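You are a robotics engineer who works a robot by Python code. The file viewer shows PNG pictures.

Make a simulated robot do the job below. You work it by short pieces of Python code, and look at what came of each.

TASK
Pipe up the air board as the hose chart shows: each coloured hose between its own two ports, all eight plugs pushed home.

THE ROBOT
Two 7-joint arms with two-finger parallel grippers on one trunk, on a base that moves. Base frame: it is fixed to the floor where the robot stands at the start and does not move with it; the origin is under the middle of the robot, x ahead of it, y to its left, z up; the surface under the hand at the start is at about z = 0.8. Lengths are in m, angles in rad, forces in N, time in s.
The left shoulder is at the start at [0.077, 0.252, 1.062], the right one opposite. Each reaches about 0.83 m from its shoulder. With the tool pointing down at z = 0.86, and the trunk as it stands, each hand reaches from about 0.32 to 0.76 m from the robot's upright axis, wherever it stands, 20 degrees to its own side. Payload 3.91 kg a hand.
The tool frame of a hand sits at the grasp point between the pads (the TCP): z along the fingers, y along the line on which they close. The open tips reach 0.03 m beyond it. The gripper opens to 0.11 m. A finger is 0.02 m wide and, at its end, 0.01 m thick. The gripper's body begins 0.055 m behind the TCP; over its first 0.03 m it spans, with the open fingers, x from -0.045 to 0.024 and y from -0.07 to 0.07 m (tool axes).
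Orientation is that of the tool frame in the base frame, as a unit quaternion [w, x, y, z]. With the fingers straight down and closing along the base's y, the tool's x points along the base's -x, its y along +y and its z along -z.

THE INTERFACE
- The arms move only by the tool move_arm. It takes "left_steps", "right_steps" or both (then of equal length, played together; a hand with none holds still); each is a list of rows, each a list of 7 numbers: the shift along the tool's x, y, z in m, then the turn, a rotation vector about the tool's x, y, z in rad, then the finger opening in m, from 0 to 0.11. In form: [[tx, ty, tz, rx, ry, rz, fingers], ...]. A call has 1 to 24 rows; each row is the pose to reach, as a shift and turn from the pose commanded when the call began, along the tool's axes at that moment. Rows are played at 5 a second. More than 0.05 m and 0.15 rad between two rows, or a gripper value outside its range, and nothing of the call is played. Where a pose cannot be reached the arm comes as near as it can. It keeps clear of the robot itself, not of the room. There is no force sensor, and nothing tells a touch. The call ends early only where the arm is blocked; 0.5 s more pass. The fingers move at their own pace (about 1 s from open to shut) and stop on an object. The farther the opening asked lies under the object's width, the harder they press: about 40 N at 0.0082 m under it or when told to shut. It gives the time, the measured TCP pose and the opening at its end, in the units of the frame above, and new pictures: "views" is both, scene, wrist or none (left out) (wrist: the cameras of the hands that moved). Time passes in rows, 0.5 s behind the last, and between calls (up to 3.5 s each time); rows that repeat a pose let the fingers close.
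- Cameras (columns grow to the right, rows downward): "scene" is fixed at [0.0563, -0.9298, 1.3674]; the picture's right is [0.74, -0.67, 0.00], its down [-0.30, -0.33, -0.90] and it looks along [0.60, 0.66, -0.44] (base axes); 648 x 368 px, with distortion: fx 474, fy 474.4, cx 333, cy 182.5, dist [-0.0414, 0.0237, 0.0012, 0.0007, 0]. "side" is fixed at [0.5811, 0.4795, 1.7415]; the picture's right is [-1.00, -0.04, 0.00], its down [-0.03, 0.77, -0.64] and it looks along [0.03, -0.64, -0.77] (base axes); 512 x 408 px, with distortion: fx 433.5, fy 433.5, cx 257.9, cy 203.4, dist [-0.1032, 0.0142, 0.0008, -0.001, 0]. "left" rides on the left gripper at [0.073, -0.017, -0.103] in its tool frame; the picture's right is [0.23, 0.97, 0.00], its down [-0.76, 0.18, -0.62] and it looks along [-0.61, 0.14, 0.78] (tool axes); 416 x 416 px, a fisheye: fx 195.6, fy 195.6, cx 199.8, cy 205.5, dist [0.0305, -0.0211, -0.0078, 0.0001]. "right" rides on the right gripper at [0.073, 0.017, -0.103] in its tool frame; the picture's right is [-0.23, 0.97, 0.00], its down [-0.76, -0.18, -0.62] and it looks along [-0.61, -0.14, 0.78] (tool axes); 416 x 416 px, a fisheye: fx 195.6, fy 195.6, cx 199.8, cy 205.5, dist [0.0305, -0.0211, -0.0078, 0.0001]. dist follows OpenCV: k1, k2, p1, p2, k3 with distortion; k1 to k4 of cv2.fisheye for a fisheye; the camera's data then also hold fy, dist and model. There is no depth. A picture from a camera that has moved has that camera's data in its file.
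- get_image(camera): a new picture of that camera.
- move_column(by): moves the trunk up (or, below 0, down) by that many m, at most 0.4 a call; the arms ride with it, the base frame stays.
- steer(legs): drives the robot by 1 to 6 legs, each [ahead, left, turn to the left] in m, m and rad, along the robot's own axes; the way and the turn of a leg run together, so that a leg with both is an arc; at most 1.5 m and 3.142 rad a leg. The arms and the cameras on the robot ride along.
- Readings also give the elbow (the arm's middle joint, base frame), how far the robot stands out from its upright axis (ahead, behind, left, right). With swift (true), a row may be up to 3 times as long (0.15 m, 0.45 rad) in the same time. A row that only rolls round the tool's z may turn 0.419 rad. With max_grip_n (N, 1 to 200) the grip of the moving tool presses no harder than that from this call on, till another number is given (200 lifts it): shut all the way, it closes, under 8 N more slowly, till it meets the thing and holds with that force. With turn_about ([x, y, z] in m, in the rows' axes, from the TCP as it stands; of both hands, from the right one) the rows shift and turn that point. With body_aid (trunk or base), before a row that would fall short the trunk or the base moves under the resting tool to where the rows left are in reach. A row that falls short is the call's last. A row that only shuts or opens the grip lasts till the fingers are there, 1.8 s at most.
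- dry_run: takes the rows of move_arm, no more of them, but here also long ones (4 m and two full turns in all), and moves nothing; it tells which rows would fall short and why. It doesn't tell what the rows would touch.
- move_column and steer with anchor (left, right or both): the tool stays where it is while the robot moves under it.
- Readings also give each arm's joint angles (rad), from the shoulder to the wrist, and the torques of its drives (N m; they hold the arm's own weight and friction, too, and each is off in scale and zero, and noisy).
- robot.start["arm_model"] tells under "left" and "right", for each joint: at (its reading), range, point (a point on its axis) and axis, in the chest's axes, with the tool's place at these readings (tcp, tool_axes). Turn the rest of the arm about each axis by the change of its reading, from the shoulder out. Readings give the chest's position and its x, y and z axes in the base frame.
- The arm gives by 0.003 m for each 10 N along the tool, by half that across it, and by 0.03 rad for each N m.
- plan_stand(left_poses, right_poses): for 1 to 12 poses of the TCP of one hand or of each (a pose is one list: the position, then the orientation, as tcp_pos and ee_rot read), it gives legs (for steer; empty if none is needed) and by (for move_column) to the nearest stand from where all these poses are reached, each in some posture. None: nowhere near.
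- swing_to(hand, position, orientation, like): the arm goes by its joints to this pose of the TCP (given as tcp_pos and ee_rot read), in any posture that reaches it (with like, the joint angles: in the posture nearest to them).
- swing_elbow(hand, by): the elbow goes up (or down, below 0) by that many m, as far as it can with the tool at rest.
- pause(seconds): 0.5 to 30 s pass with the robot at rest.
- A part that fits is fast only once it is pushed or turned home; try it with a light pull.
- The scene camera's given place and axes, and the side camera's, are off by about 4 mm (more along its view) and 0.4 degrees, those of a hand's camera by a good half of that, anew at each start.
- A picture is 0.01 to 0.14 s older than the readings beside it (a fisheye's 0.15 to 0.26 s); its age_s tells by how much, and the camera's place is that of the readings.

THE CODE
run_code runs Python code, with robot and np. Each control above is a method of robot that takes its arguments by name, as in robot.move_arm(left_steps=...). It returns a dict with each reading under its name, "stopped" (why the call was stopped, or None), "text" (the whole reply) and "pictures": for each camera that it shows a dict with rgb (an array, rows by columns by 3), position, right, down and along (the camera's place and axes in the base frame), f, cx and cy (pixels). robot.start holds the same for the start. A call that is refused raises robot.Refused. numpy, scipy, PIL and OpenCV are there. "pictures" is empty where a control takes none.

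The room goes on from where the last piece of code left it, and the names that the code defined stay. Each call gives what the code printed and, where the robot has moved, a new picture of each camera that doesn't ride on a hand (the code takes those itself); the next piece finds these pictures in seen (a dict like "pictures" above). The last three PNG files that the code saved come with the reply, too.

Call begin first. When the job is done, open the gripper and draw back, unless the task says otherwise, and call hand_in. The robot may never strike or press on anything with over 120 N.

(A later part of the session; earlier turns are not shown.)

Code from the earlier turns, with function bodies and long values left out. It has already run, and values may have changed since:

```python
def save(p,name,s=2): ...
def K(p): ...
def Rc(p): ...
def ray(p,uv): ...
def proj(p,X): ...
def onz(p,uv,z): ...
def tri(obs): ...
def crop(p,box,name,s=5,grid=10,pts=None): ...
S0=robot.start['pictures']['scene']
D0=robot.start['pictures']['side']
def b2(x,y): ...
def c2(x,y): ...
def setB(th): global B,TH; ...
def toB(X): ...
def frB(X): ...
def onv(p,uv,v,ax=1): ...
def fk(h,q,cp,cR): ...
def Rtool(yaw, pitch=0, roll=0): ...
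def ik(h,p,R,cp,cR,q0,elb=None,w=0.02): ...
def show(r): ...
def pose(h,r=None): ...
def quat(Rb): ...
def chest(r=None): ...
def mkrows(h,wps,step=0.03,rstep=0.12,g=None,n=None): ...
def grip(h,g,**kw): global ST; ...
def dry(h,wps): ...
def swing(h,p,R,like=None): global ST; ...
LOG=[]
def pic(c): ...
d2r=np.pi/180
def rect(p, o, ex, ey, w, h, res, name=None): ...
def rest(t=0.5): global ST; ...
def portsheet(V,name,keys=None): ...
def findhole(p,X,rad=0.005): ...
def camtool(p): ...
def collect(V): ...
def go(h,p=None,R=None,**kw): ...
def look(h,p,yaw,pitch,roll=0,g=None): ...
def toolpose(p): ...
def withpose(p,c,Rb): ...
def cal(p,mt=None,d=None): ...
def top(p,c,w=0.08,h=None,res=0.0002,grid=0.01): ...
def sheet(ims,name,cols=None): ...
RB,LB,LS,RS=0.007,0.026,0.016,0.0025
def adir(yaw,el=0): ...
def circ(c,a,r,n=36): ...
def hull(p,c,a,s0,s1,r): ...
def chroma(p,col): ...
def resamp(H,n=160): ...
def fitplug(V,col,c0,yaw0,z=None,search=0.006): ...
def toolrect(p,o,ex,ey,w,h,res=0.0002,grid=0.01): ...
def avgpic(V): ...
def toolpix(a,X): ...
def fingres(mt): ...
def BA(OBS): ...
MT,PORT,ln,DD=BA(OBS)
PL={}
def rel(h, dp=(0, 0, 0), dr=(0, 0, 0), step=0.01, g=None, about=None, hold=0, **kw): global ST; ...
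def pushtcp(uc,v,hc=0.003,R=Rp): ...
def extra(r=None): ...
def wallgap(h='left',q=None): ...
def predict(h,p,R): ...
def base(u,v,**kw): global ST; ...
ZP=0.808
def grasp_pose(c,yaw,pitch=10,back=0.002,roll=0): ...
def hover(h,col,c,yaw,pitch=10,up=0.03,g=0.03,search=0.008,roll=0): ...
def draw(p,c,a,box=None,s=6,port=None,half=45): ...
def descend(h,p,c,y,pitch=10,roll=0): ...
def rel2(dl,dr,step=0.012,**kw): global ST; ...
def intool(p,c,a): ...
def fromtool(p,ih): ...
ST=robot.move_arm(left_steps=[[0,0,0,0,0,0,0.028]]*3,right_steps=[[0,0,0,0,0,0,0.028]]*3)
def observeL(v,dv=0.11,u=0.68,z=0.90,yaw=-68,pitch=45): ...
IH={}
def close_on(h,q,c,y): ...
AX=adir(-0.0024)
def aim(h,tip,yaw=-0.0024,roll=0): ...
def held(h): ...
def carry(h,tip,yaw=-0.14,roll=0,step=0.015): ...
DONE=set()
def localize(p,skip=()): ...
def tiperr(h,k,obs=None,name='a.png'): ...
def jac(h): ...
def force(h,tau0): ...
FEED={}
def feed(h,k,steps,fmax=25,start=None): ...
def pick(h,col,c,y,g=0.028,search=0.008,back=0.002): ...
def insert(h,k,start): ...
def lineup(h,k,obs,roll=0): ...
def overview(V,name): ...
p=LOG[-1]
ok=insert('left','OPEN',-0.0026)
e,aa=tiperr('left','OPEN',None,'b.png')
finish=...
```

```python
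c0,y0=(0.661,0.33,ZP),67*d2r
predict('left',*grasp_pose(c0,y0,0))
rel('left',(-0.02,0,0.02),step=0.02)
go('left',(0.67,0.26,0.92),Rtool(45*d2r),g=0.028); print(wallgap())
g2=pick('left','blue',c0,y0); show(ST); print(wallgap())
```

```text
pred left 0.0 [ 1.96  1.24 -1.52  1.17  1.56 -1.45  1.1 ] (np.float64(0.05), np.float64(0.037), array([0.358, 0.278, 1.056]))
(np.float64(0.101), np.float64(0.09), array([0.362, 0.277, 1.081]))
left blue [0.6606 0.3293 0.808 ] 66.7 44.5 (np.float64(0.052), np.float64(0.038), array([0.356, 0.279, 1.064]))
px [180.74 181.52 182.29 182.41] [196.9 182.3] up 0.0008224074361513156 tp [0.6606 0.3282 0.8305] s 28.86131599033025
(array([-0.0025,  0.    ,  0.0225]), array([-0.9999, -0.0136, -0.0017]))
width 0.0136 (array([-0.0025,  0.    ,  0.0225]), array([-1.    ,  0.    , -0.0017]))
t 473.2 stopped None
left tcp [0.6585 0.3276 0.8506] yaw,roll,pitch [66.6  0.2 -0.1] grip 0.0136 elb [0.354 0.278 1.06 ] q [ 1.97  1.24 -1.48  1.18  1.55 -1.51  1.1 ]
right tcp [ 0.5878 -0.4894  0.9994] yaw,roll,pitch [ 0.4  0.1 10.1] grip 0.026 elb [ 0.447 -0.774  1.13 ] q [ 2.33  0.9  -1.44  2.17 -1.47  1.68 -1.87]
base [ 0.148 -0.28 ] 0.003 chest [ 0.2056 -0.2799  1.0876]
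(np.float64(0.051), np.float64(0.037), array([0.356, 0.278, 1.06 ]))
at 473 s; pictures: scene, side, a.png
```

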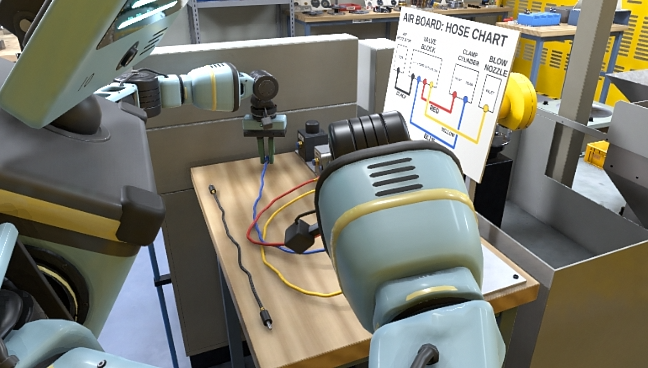

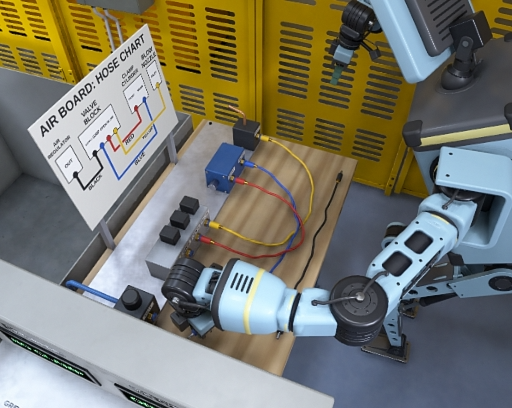

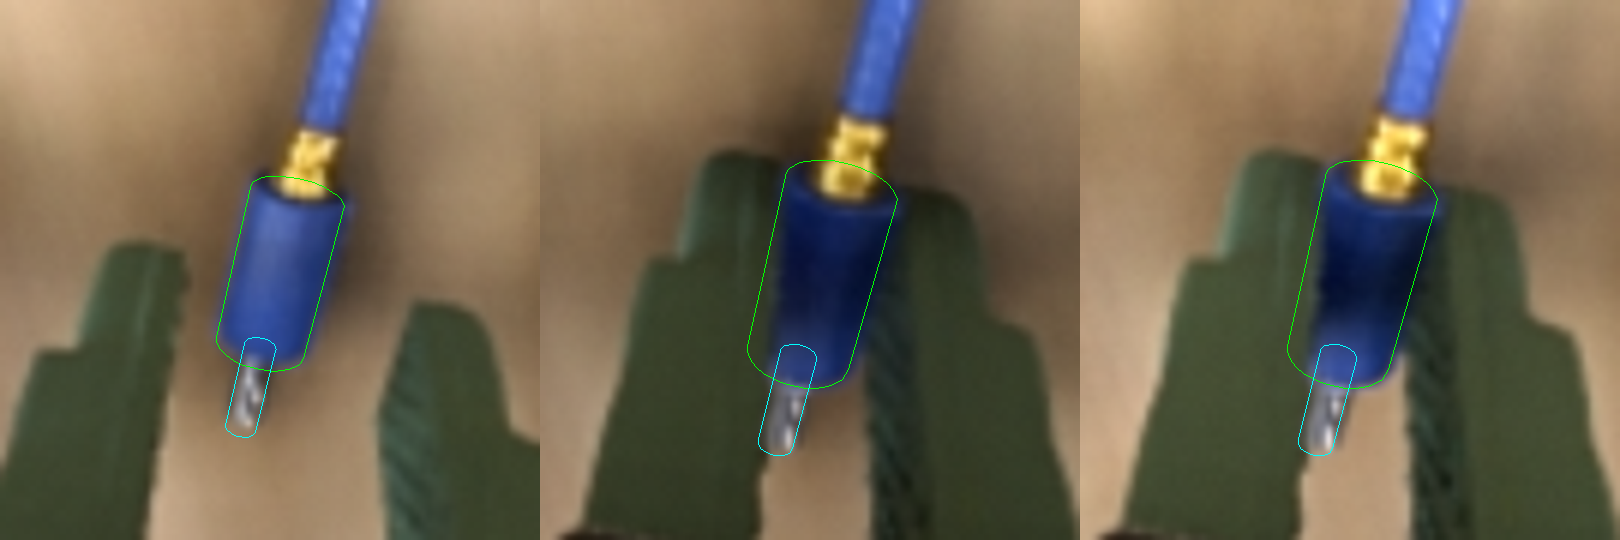

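```python
IH['left'][0][1]=0.0005
rel('left',(0.01,-0.015,0.035),step=0.008); held('left')
carry('left',(0.725,0.27,0.875),35)
carry('left',PORT['GRIP']-[0.025,-0.02,-0.012],8)
est=lineup('left','GRIP',None); show(ST)
p=LOG[-1]; save(p,'b.png',2)
```

```text
(np.float64(0.117), np.float64(0.097), array([0.392, 0.261, 1.074]))
(np.float64(0.122), np.float64(0.177), array([0.399, 0.256, 1.07 ]))
(np.float64(0.131), np.float64(0.199), array([0.411, 0.247, 1.064]))
no holes
tip-port mm [-13.9   -0.11   0.85] axis [ 1.     -0.001   0.0006] w 0.0136 tau [14.2  0.9 10.5  0.2 -0.1 -0.1 -0. ]
no holes
tip-port mm [-9.09 -0.58  0.88] axis [ 1.     -0.0012  0.0026] w 0.0136 tau [14.   2.7 10.9 -0.  -0.  -0.1  0.1]
no holes
tip-port mm [-4.89 -0.42  0.6 ] axis [ 1.     -0.0007  0.0014] w 0.0136 tau [13.6  1.9 10.7  0.4 -0.  -0.1  0. ]
no holes
tip-port mm [-2.43 -0.02 -0.2 ] axis [ 1.     -0.0006  0.003 ] w 0.0136 tau [14.4  2.  11.4  0.1 -0.1 -0.1  0. ]
est [-2.48 -0.   -0.05]
t 483.3 stopped None
left tcp [0.7201 0.1665 0.8726] yaw,roll,pitch [-0.  -0.2  0. ] grip 0.0136 elb [0.423 0.239 1.063] q [ 2.04  1.02 -1.5   1.36  1.53 -1.57  0.34]
right tcp [ 0.5878 -0.4894  0.9994] yaw,roll,pitch [ 0.4  0.1 10.1] grip 0.026 elb [ 0.447 -0.776  1.129] q [ 2.33  0.9  -1.44  2.17 -1.46  1.68 -1.87]
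base [ 0.148 -0.28 ] 0.003 chest [ 0.2051 -0.2793  1.0872]
at 483 s; pictures: scene, side, a.png, b.png
```

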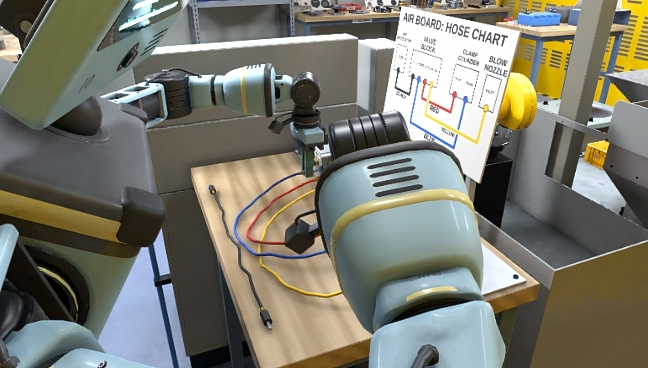

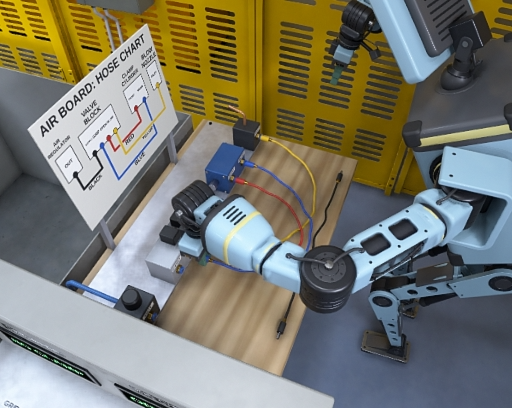

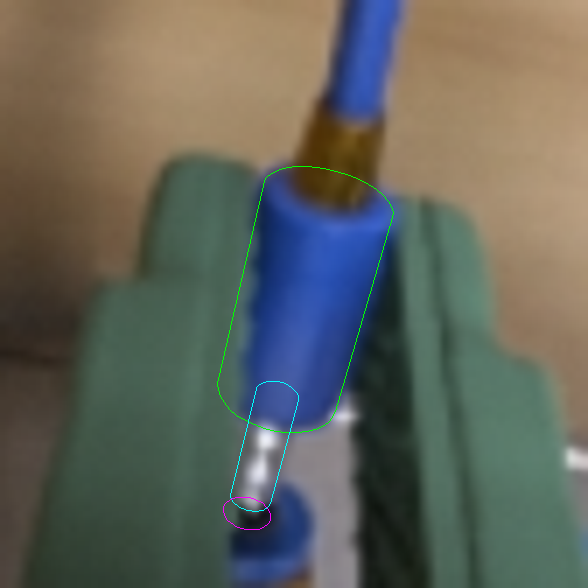

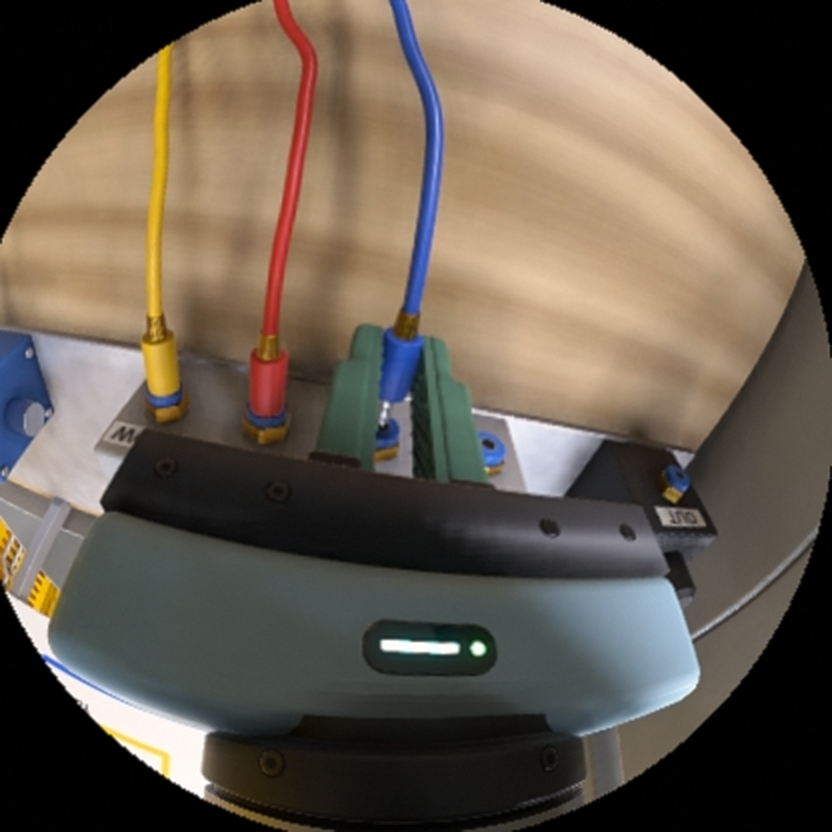

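```python
rel('left',(0,0.0002,0))
ok=insert('left','GRIP',-0.0025)
e,aa=tiperr('left','GRIP',None,'b.png')
if ok and e[0]>0.0155: finish('left','GRIP')
```

```text
cmd 1.0 tip [ 1.   0.1 -0.1] F [ 0.3 -0.1 -0.9] w 0.0136
cmd 4.0 tip [ 4.   0.6 -0.2] F [ 0.1 -0.9 -1.3] w 0.0136
cmd 7.0 tip [ 6.   0.3 -0.3] F [-3.4 -0.6  0.1] w 0.0136
cmd 10.0 tip [ 8.6  0.1 -0.8] F [-1.4 -1.1 -0.3] w 0.0136
cmd 13.0 tip [10.3 -0.4 -0.5] F [-4.4  0.1 -0.7] w 0.0136
cmd 16.0 tip [11.4  1.3 -0.3] F [-8.6 -1.   0. ] w 0.0136
cmd 18.0 tip [12.3  0.8 -0.4] F [-11.2  -0.5  -1.3] w 0.0136
cmd 20.0 tip [15.8  1.  -0.3] F [-8.3 -0.4  0.1] w 0.0136
cmd 22.0 tip [16.5  0.4 -0.9] F [-11.5  -0.2  -0.8] w 0.0136
cmd 24.0 tip [16.5  0.3 -0.4] F [-16.4  -0.7   0.2] w 0.0136
left loc ['SUPPLY'] [ 0.49 -0.27  0.2 ] [-0.03  0.04]
tip-port mm [17.02  0.06 -0.2 ] axis [ 0.9998 -0.0043 -0.0172] w 0.0136 tau [17.7 -2.  13.7 -1.2 -1.2  3.1  0.1]
cmd 16.5 tip [16.6  1.3 -0.1] F [-0.3 -0.3 -0.7] w 0.0136
cmd 14.3 tip [17.1  1.3 -0.4] F [ 4.6  0.6 -1.2] w 0.0136
cmd 23.0 tip [16.   0.5 -0.3] F [-14.9  -0.4  -0.5] w 0.0136
cmd 17.5 tip [16.6  0.9 -0.8] F [-2.   0.6 -1.2] w 0.0136
left loc ['SUPPLY'] [ 0.59 -0.    0.33] [-0.01  0.06]
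at 504 s; pictures: scene, side, b.png, a.png
```

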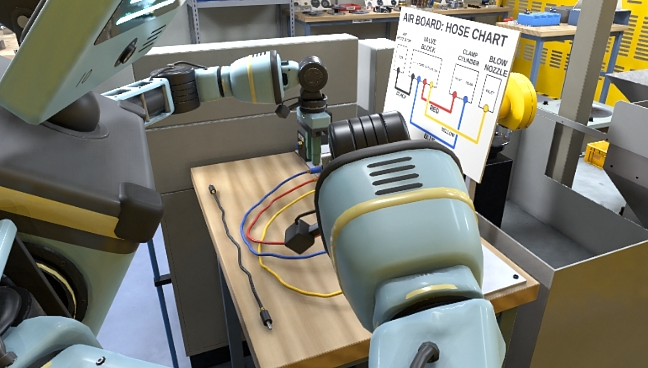

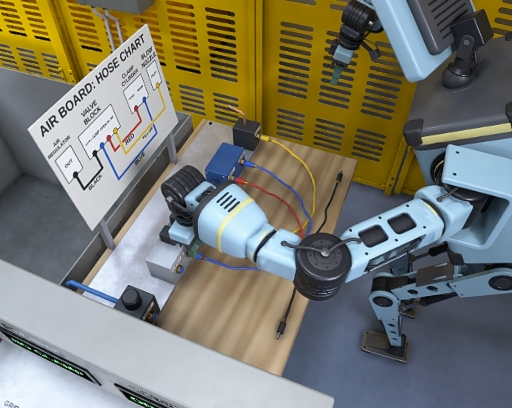

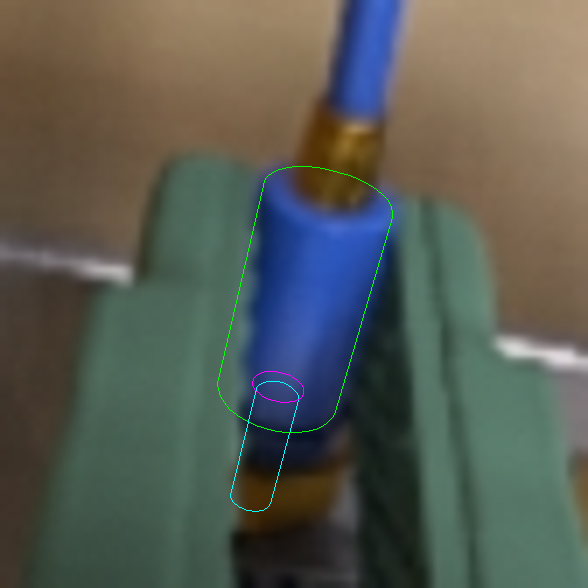

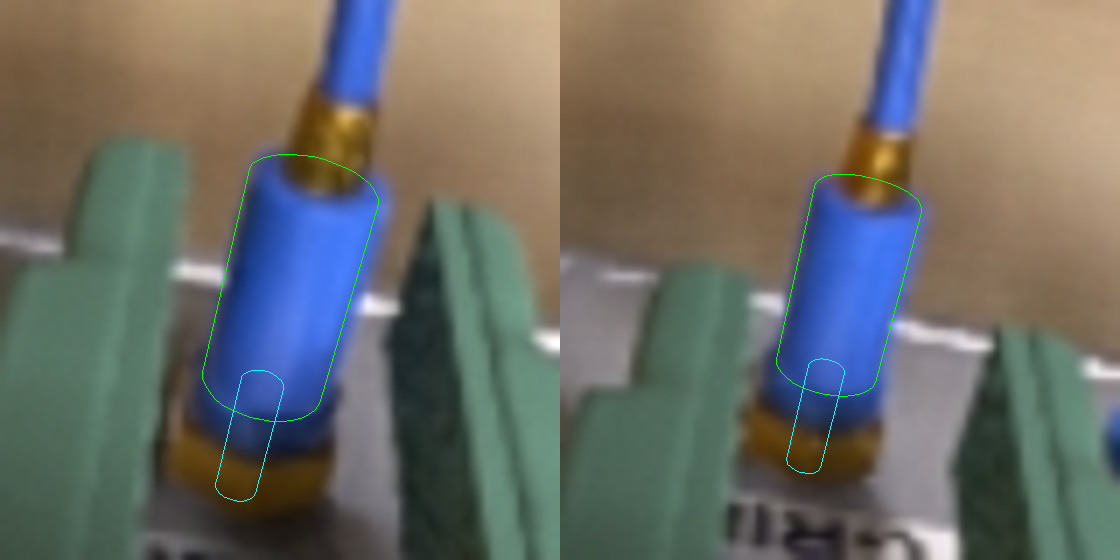

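```python
X,e=tri([(S0,c2(562,115)),(D0,b2(152,985))]); print('knob top',toB(X)+[0,-0.006,-0.009],e)
rel('left',(-0.02,0,0.05),step=0.02)
go('left',(0.66,0.1,1.0),Rtool(0,0),g=0.11); rest(); o1=cal(pic('left'))
base(0.06,-0.28)
go('left',(0.51,0.2,0.92),Rtool(70*d2r),g=0.028); print(wallgap()); o2=pic('side')
overview([o1,o2],'b.png')
c0,y0=PL['blackL']
predict('left',*grasp_pose(c0,y0,0))
g2=pick('left','black',c0,y0); show(ST); print(wallgap())
```

```text
knob top [0.8019 0.3459 0.9105] [[-1.2, 0.7], [-1.4, -1.2]]
(np.float64(0.118), np.float64(0.168), array([0.217, 0.296, 1.083]))
pred left 0.0 [ 1.88  1.48 -1.51  1.76  1.52 -1.41  1.87] (np.float64(0.105), np.float64(0.146), array([0.193, 0.301, 1.073]))
left black [0.4911 0.2454 0.808 ] 90.5 57.8 (np.float64(0.106), np.float64(0.146), array([0.189, 0.302, 1.077]))
px [180.69 181.74 182.12 182.76 182.82] [197.03 182.49] up 0.0009586505535484662 tp [0.4916 0.2448 0.8302] s 31.91052475042086
(array([-0.0027,  0.0001,  0.0225]), array([-0.9999, -0.0104,  0.0049]))
width 0.0134 (array([-0.0027,  0.    ,  0.0225]), array([-1.    ,  0.    ,  0.0049]))
t 523.4 stopped None
left tcp [0.4913 0.2444 0.8505] yaw,roll,pitch [90.1 -0.4  0.1] grip 0.0134 elb [0.188 0.304 1.077] q [ 1.86  1.49 -1.44  1.78  1.52 -1.46  1.86]
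right tcp [ 0.5009 -0.4894  0.9992] yaw,roll,pitch [ 0.4  0.1 10.1] grip 0.026 elb [ 0.362 -0.774  1.13 ] q [ 2.29  0.9  -1.44  2.18 -1.48  1.68 -1.86]
base [ 0.065 -0.278] 0.007 chest [ 0.1171 -0.2796  1.0953]
(np.float64(0.105), np.float64(0.146), array([0.188, 0.302, 1.075]))
at 523 s; pictures: scene, side, b.png, a.png
```

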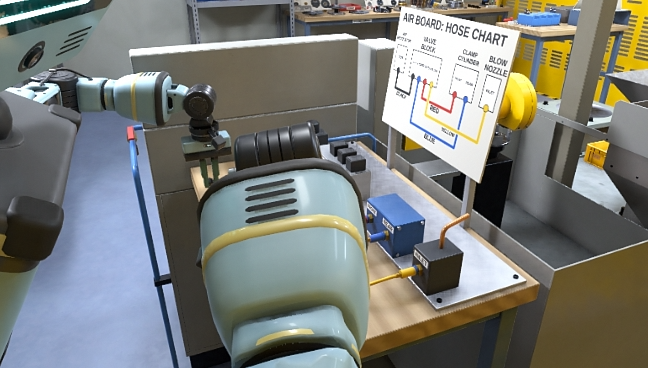

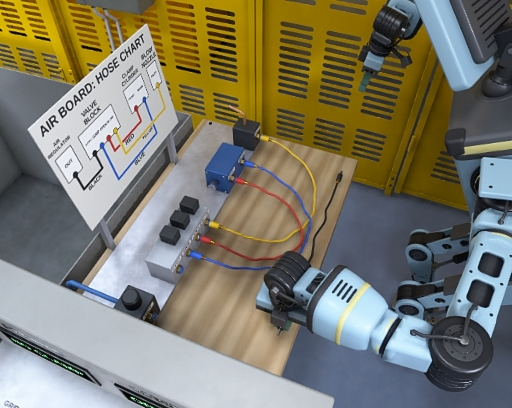

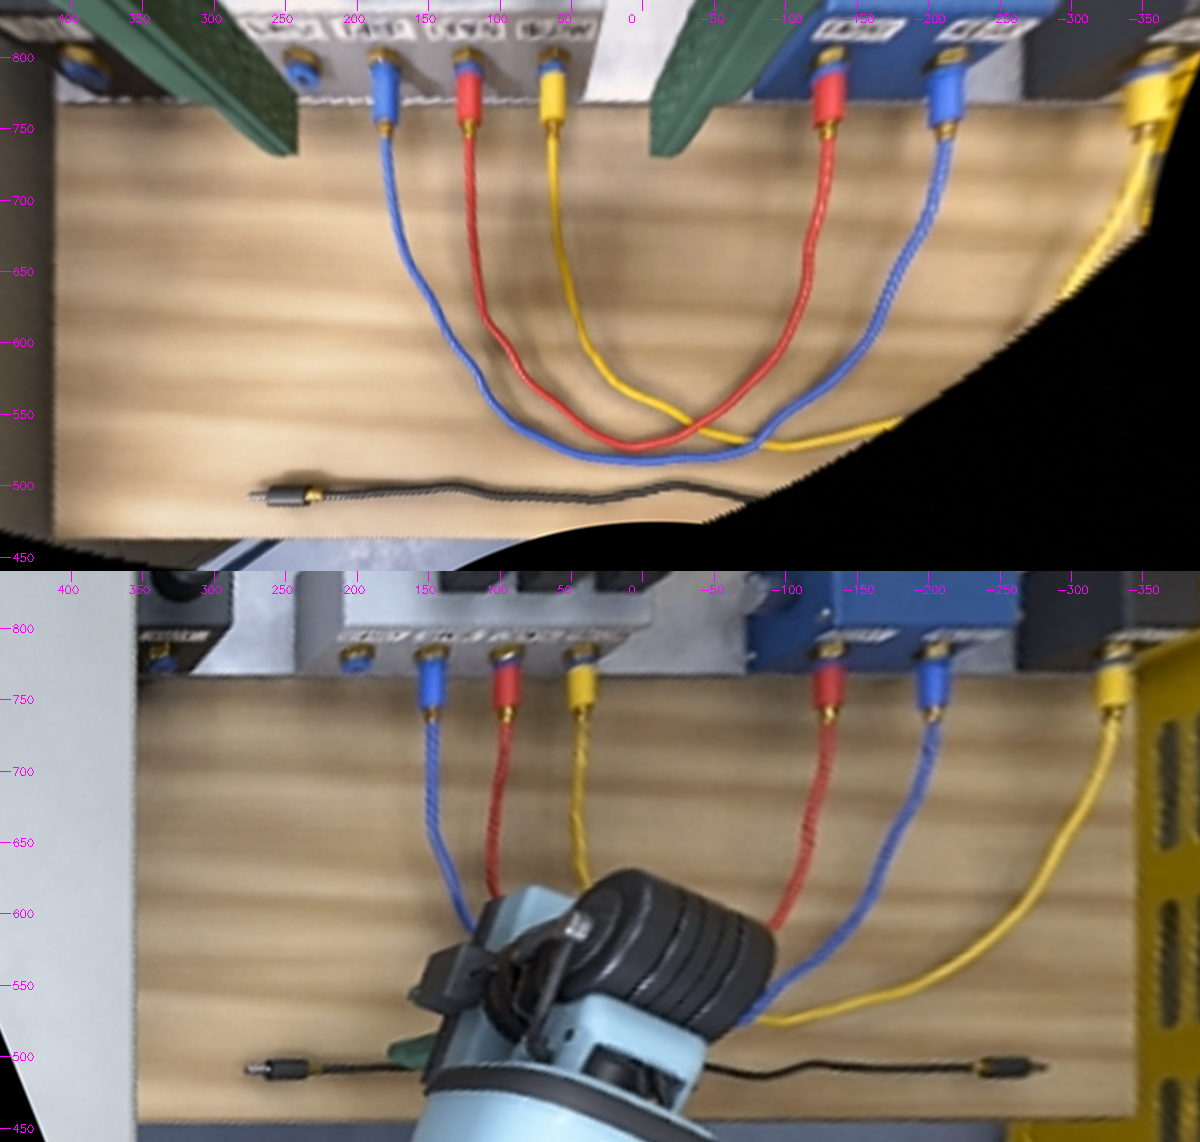

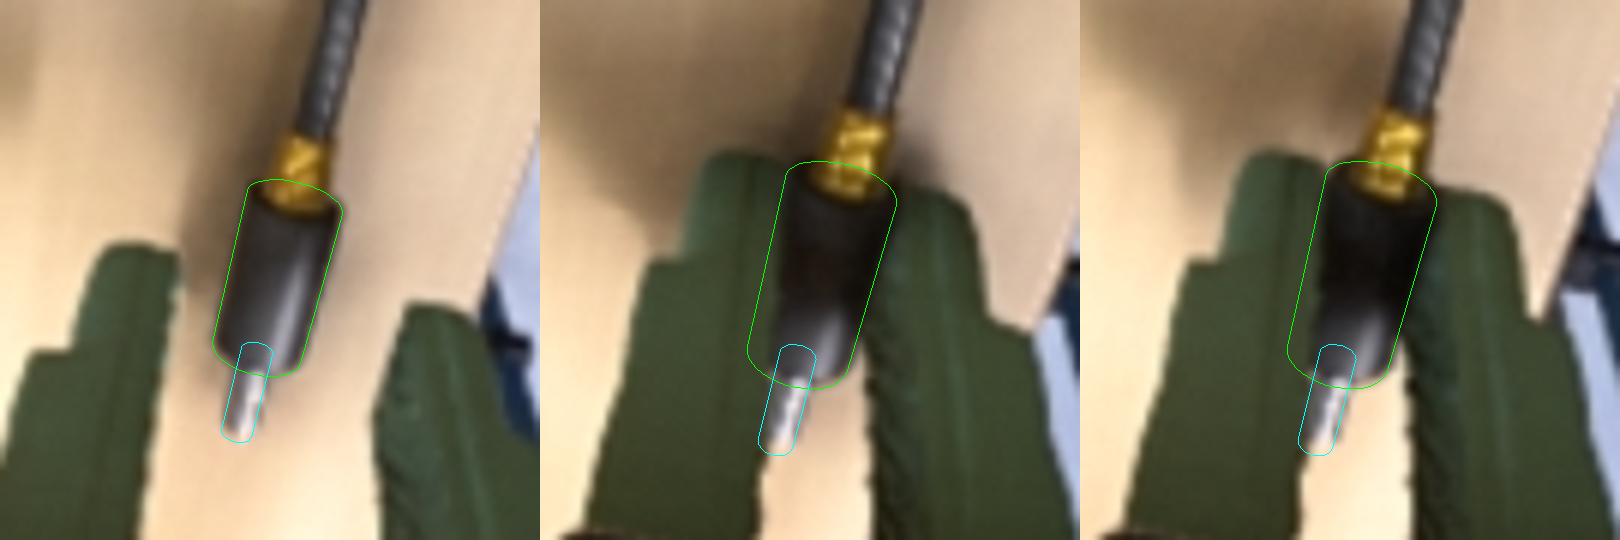

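```python
IH['left'][0][1]=0.0005
carry('left',(0.515,0.335,0.85),80)
carry('left',(0.56,0.34,0.88),50,roll=8)
base(0.18,-0.28); held('left'); print(pose('left')[0],wallgap())
predict('left',*aim('left',PORT['OUT']+[0.025,0,0],roll=12))
carry('left',(0.72,0.345,0.88),15,roll=12); rest()
o1=cal(pic('left')); o2=pic('side'); o3=pic('scene')
overview([o1,o2,o3],'b.png'); show(ST)
```

```text
(np.float64(0.076), np.float64(0.074), array([0.201, 0.3  , 1.075]))
(np.float64(0.082), np.float64(0.046), array([0.255, 0.284, 1.073]))
[0.6588 0.3114 0.9033] (np.float64(0.083), np.float64(0.047), array([0.372, 0.283, 1.073]))
pred left 0.0 [ 1.98  1.03 -1.43  0.95  1.29 -1.53 -0.09] (np.float64(0.076), np.float64(0.036), array([0.445, 0.243, 1.064]))
(np.float64(0.085), np.float64(0.035), array([0.391, 0.274, 1.071]))
t 531.0 stopped None
left tcp [0.6908 0.3311 0.9018] yaw,roll,pitch [15.3 12.1  0.5] grip 0.0134 elb [0.393 0.275 1.07 ] q [ 1.96  1.22 -1.34  1.26  1.29 -1.69  0.28]
right tcp [ 0.6184 -0.489   0.9998] yaw,roll,pitch [ 0.4 -0.1 10. ] grip 0.026 elb [ 0.479 -0.775  1.133] q [ 2.29  0.9  -1.44  2.18 -1.48  1.68 -1.86]
base [ 0.181 -0.284] 0.003 chest [ 0.2345 -0.2808  1.0954]
at 531 s; pictures: scene, side, b.png
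```

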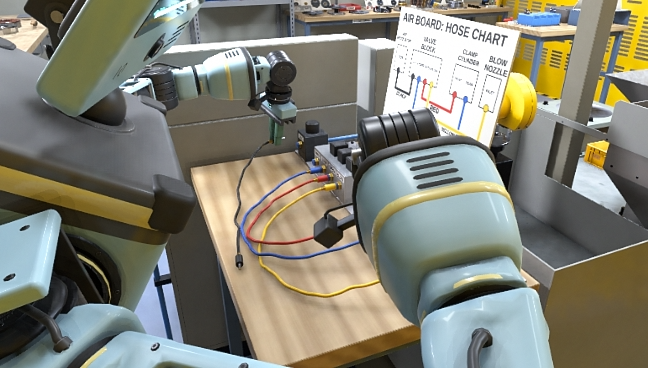

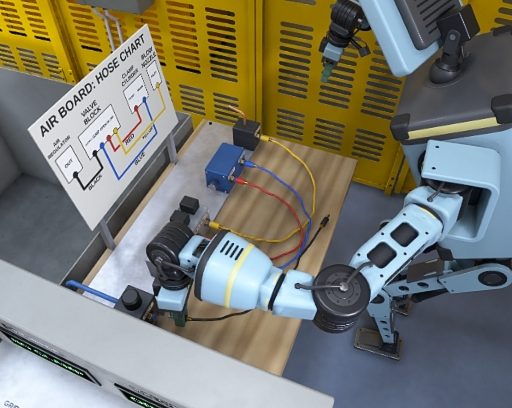

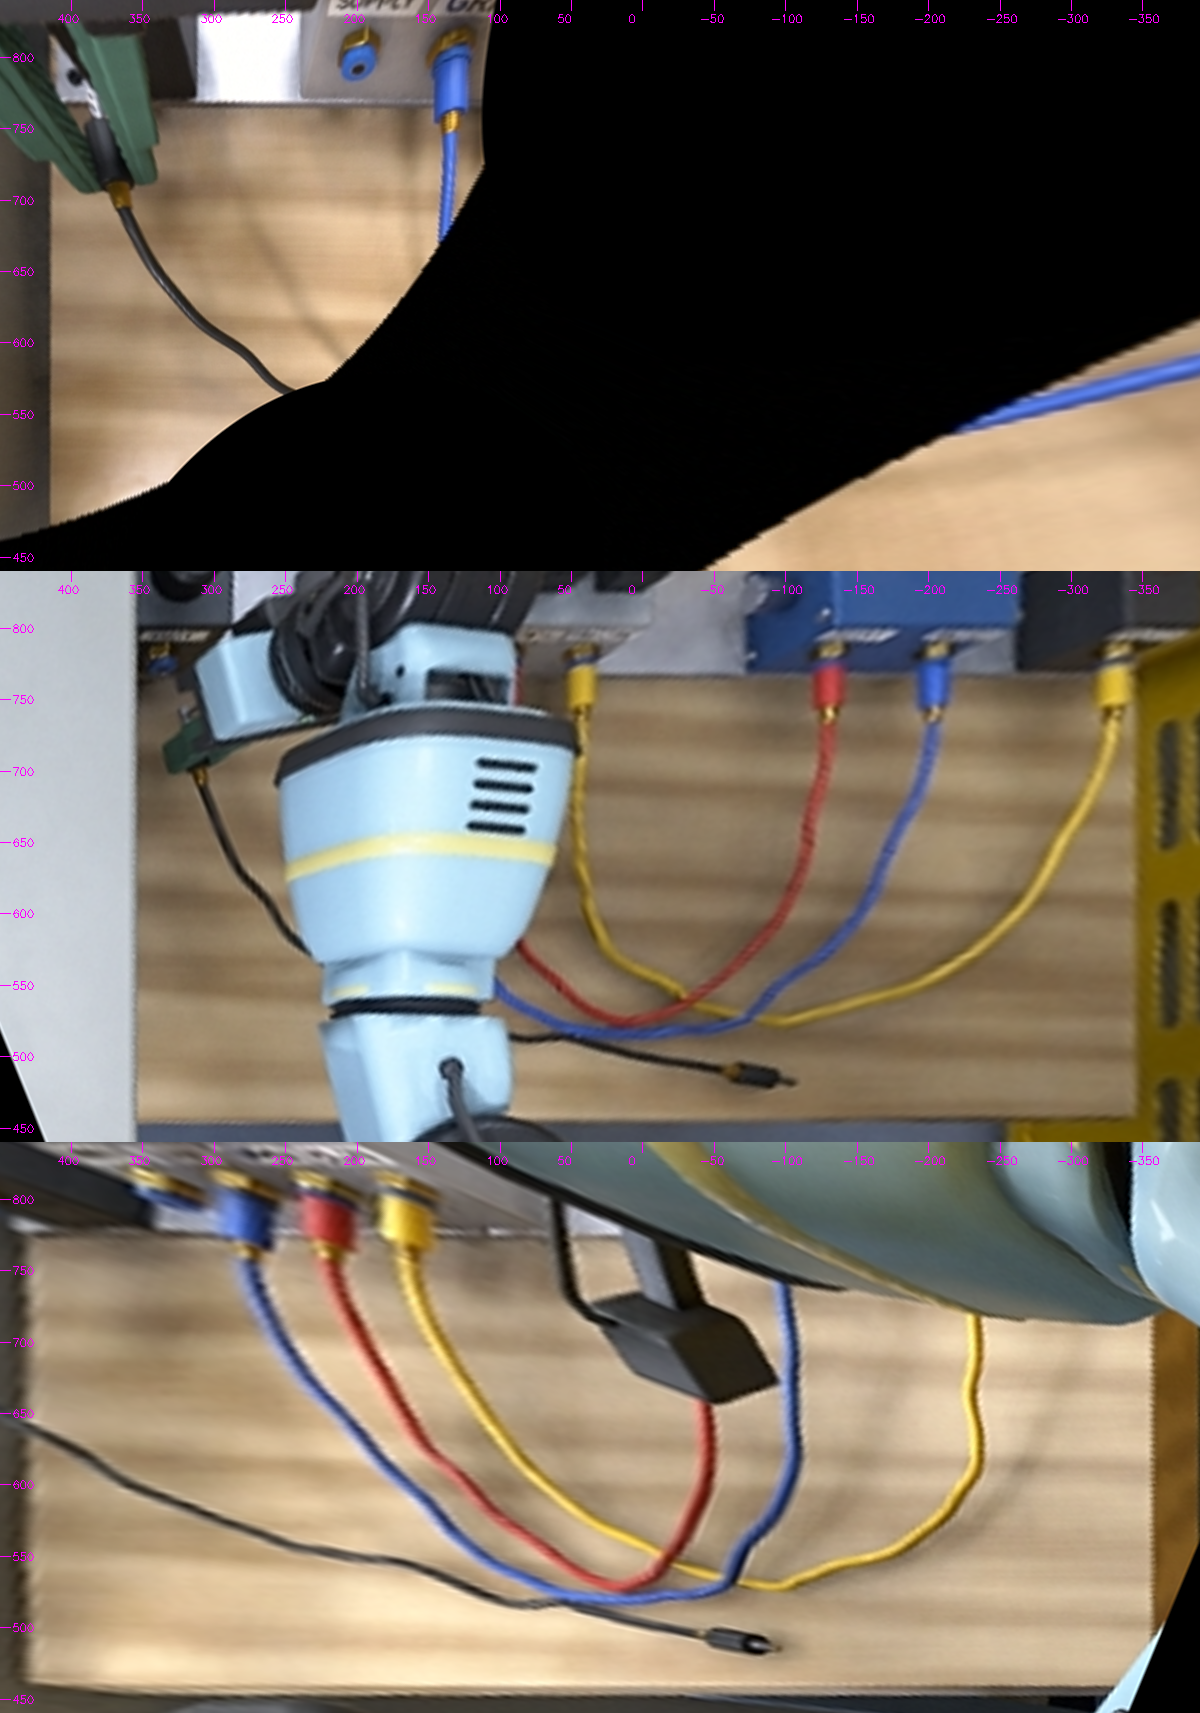

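```python
est=lineup('left','OUT',None,roll=12); show(ST); print(wallgap())
p=LOG[-1]; save(p,'b.png',2)
```

```text
(np.float64(0.075), np.float64(0.035), array([0.401, 0.268, 1.061]))
left loc ['SUPPLY'] [0.56 0.64 0.09] [0.06 0.04]
tip-port mm [-14.11   0.96   0.53] axis [ 1.     -0.0052 -0.0005] w 0.0134 tau [12.8  5.6 10.2  0.7 -0.2 -0.2  0. ]
left loc ['SUPPLY'] [0.37 0.18 0.22] [0.02 0.03]
tip-port mm [-9.57  0.34  0.43] axis [ 1.    -0.005 -0.   ] w 0.0134 tau [12.3  5.4  9.8  1.  -0.2 -0.   0.1]
left loc ['SUPPLY'] [0.62 0.27 0.37] [0.02 0.06]
tip-port mm [-5.08 -0.67  0.66] axis [ 1.     -0.0046 -0.0004] w 0.0134 tau [12.5  5.4  9.6  1.  -0.3 -0.1 -0. ]
left loc ['SUPPLY'] [0.71 0.55 0.24] [0.05 0.05]
tip-port mm [-2.27  0.48  0.87] axis [ 1.     -0.0062  0.0003] w 0.0134 tau [12.3  3.9  9.8  0.6 -0.2 -0.1  0. ]
est [-2.44  0.12  0.22]
t 537.1 stopped None
left tcp [0.7207 0.3417 0.8722] yaw,roll,pitch [-0.3 11.8  0.3] grip 0.0134 elb [0.417 0.263 1.064] q [ 1.96  1.14 -1.41  1.12  1.3  -1.55 -0.04]
right tcp [ 0.6185 -0.4889  0.9999] yaw,roll,pitch [ 0.4 -0.1 10. ] grip 0.026 elb [ 0.477 -0.773  1.13 ] q [ 2.29  0.9  -1.43  2.18 -1.48  1.69 -1.86]
base [ 0.181 -0.284] 0.003 chest [ 0.2344 -0.2807  1.0934]
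(np.float64(0.075), np.float64(0.036), array([0.414, 0.262, 1.063]))
at 537 s; pictures: scene, side, a.png, b.png
```

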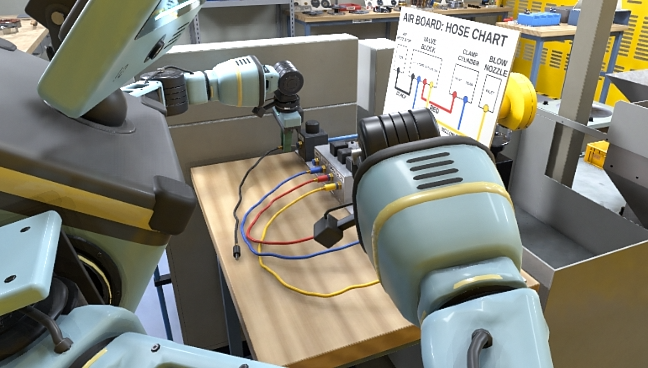

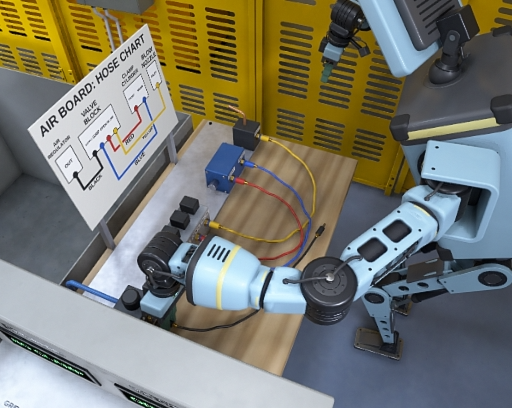

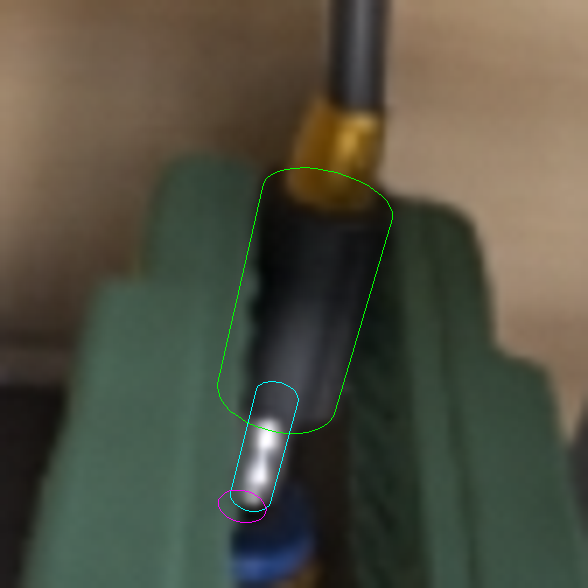

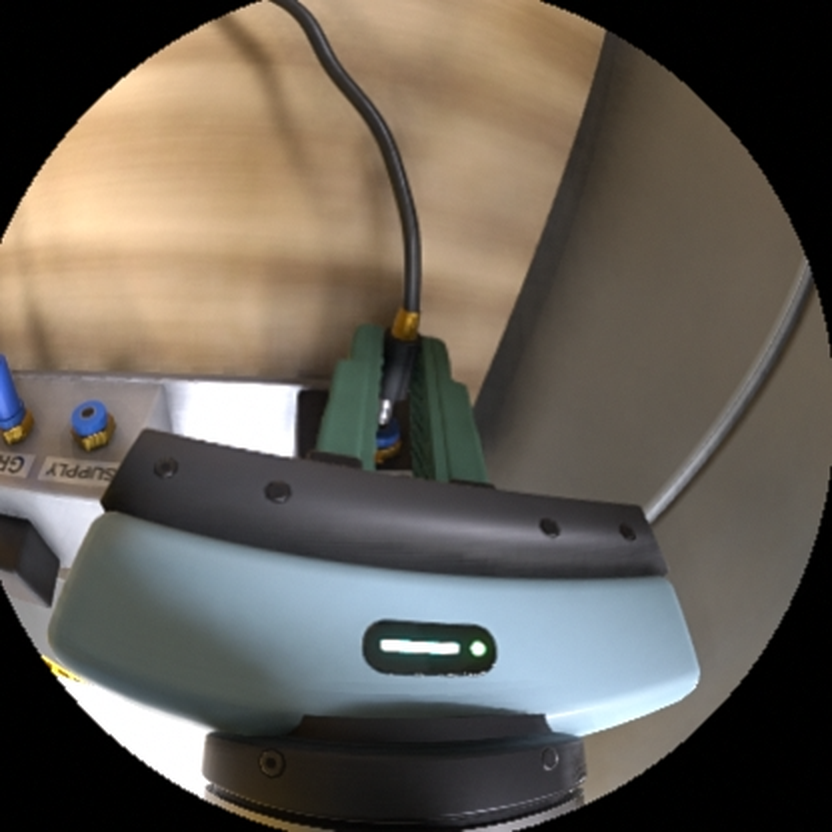

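```python
rel('left',(0,0,-0.0003))
ok=insert('left','OUT',-0.0024)
e,aa=tiperr('left','OUT',None,'b.png')
if ok and e[0]>0.0155: finish('left','OUT',g=0.03)
print(wallgap())
```

```text
cmd 1.0 tip [ 0.9 -1.4 -1.3] F [ 0.4 -0.6 -1.5] w 0.0134
cmd 4.0 tip [ 3.5 -0.2 -0. ] F [ 0.3  0.8 -0.9] w 0.0134
cmd 7.0 tip [ 5.7  0.8 -0.3] F [-2.   1.3  1.6] w 0.0134
cmd 10.0 tip [8.1 0.8 0.1] F [-3.   1.2 -0.4] w 0.0134
cmd 13.0 tip [10.1  1.   0.5] F [-4.1  1.2 -1.5] w 0.0134
cmd 16.0 tip [11.6  0.3 -0.4] F [-7.8  0.5  1. ] w 0.0134
cmd 18.0 tip [12.7 -0.1 -0.4] F [-11.1   0.1   0.5] w 0.0134
cmd 20.0 tip [14.6 -0.4 -0.3] F [-8.4  0.1  0.4] w 0.0134
cmd 22.0 tip [16.3  0.  -0.5] F [-10.9   0.3   0.1] w 0.0134
cmd 24.0 tip [16.4  0.  -0.4] F [-12.9  -0.3   0.4] w 0.0134
cmd 26.0 tip [16.5  0.4 -1. ] F [-17.9  -1.7   0.7] w 0.0134
left loc ['SUPPLY'] [ 0.71 -0.06  0.55] [-0.01  0.06]
tip-port mm [17.3   0.42 -0.33] axis [ 0.9999  0.0013 -0.0167] w 0.0134 tau [16.6 -5.1 12.   2.  -0.4  3.8  0.1]
cmd 17.3 tip [16.6  0.4 -0.2] F [-1.7  1.7  0.8] w 0.0134
cmd 15.1 tip [16.4 -0.5 -0.2] F [4.5 2.2 0.5] w 0.0134
cmd 23.8 tip [16.5  0.3 -0.5] F [-13.9  -0.2   0.6] w 0.0134
cmd 18.3 tip [17.2 -0.3 -0.4] F [-3.6  2.3  0.5] w 0.0134
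left loc ['SUPPLY'] [ 0.2  -0.17  0.21] [-0.02  0.02]
(np.float64(0.076), np.float64(0.036), array([0.435, 0.25 , 1.072]))
at 560 s; pictures: scene, side, b.png, a.png
```

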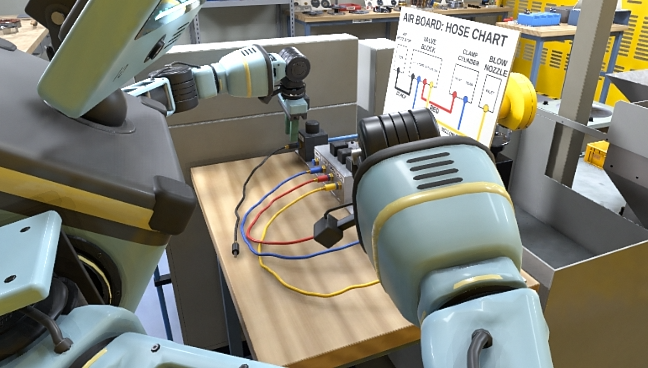

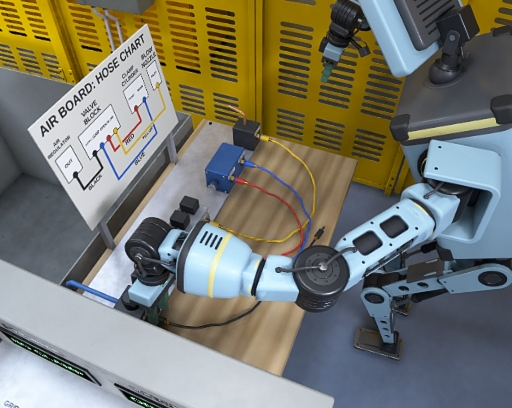

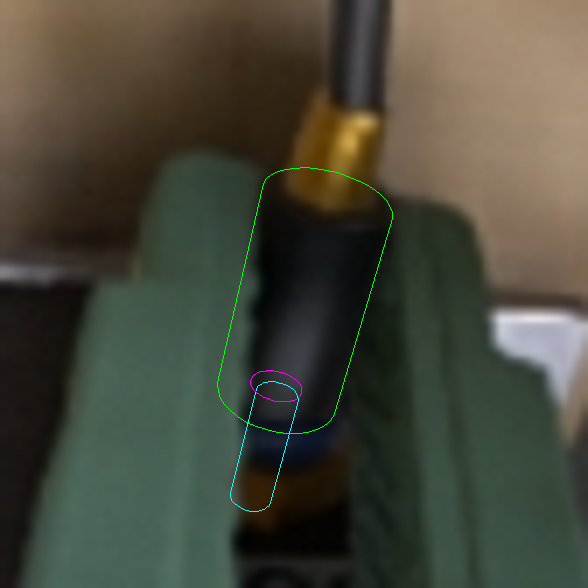

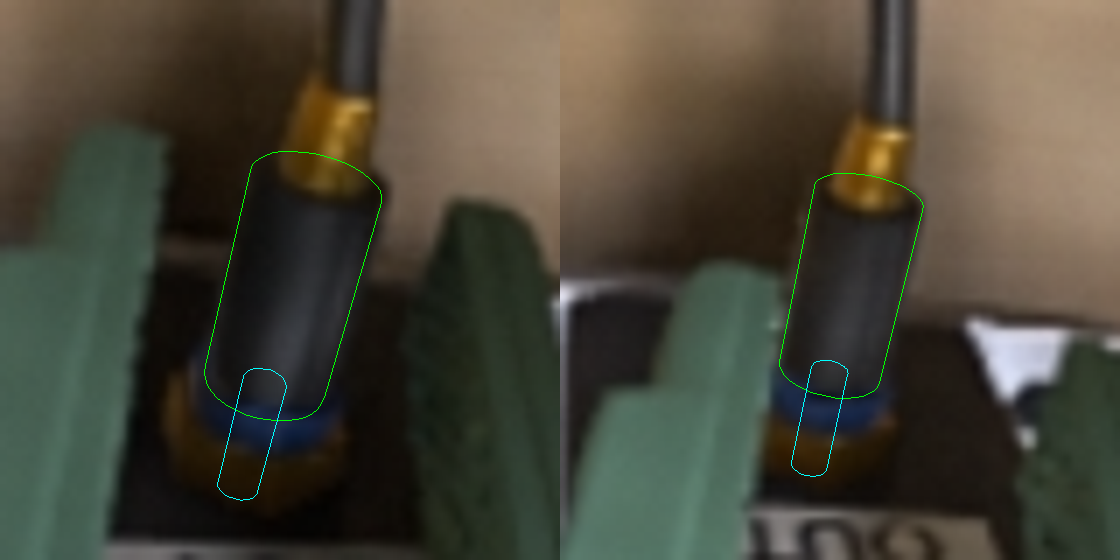

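```python
rel('left',(-0.03,-0.02,0.03),step=0.02)
go('left',(0.68,0.12,0.95),Rtool(-20*d2r),g=0.026); print(wallgap())
base(0.08,-0.28)
o2=pic('side'); c0=toB(onz(seen['side'],(319,233),ZP+0.005)); c0[2]=ZP; print(c0)
predict('left',*grasp_pose(c0,-105*d2r,0))
go('left',(0.52,0.0,0.93),Rtool(-90*d2r)); print(wallgap())
c,y,p=hover('left','black',c0,-105*d2r,pitch=0,g=0.026,search=0.012)
sheet([draw(p,c,adir(y),half=50),top(p,c,0.12,0.12)],'a.png'); show(ST)
```

```text
(np.float64(0.116), np.float64(0.241), array([0.413, 0.262, 1.078]))
[ 0.4878 -0.0322  0.808 ]
pred left 0.0 [ 1.82  1.01 -1.46  2.2   1.37 -1.55 -0.66] (np.float64(0.137), np.float64(0.422), array([0.343, 0.242, 1.033]))
(np.float64(0.132), np.float64(0.41), array([0.343, 0.246, 1.065]))
left black [ 0.4905 -0.0377  0.808 ] -102.7 33.9 (np.float64(0.134), np.float64(0.42), array([0.344, 0.244, 1.039]))
t 568.9 stopped None
left tcp [ 0.4899 -0.0292  0.8604] yaw,roll,pitch [-104.5    0.1   -0.1] grip 0.0265 elb [0.344 0.243 1.037] q [ 1.84  1.01 -1.38  2.21  1.44 -1.63 -0.65]
right tcp [ 0.5184 -0.4861  1.0001] yaw,roll,pitch [ 0.5 -0.1 10. ] grip 0.026 elb [ 0.377 -0.769  1.13 ] q [ 2.29  0.9  -1.44  2.18 -1.49  1.68 -1.86]
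base [ 0.079 -0.275] 0.002 chest [ 0.1339 -0.2761  1.0961]
at 569 s; pictures: scene, side, a.png
```

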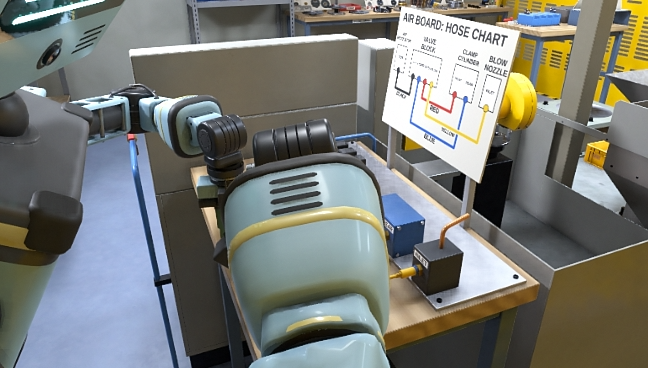

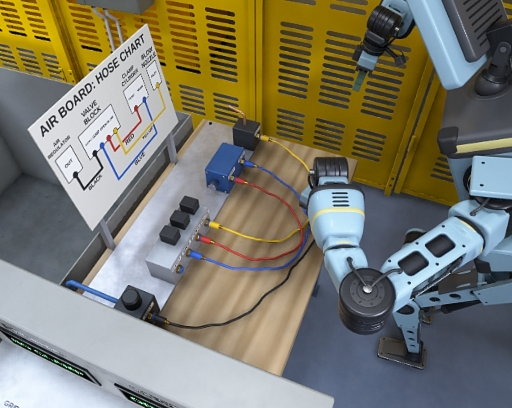

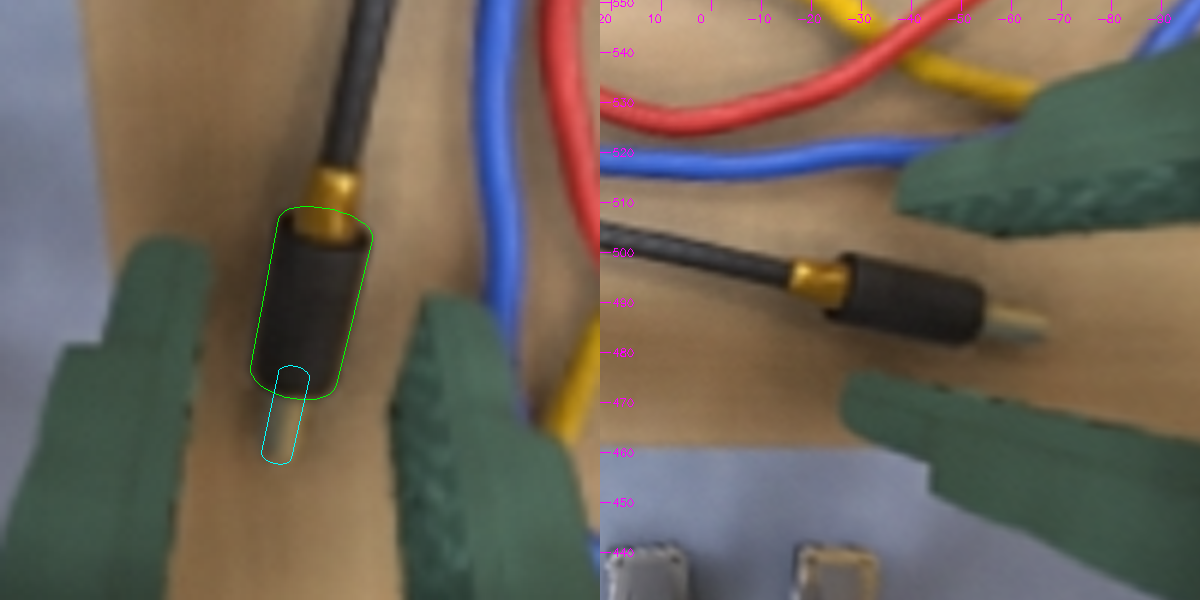

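```python
g2=pick('left','black',c,y,g=0.023,search=0.002); show(ST)
```

```text
left black [ 0.4894 -0.0377  0.808 ] -102.8 37.9 (np.float64(0.139), np.float64(0.429), array([0.35 , 0.239, 1.037]))
px [179.9  180.67 181.26 182.32 182.34] [196.4  182.39] up 0.0009756348268756015 tp [ 0.4916 -0.035   0.8303] s 20.563352737737596
(array([-0.0027, -0.0004,  0.0225]), array([-1.    ,  0.0048, -0.0028]))
width 0.0134 (array([-0.0027,  0.    ,  0.0225]), array([-1.    ,  0.    , -0.0028]))
t 580.6 stopped None
left tcp [ 0.4908 -0.0353  0.8506] yaw,roll,pitch [-101.6    0.2   -0. ] grip 0.0134 elb [0.349 0.239 1.032] q [ 1.81  0.99 -1.38  2.2   1.4  -1.62 -0.58]
right tcp [ 0.5184 -0.4861  1.0001] yaw,roll,pitch [ 0.5 -0.1 10. ] grip 0.026 elb [ 0.377 -0.769  1.13 ] q [ 2.29  0.9  -1.44  2.18 -1.49  1.68 -1.86]
base [ 0.079 -0.275] 0.002 chest [ 0.1339 -0.2761  1.0961]
at 581 s; pictures: scene, side, a.png
```

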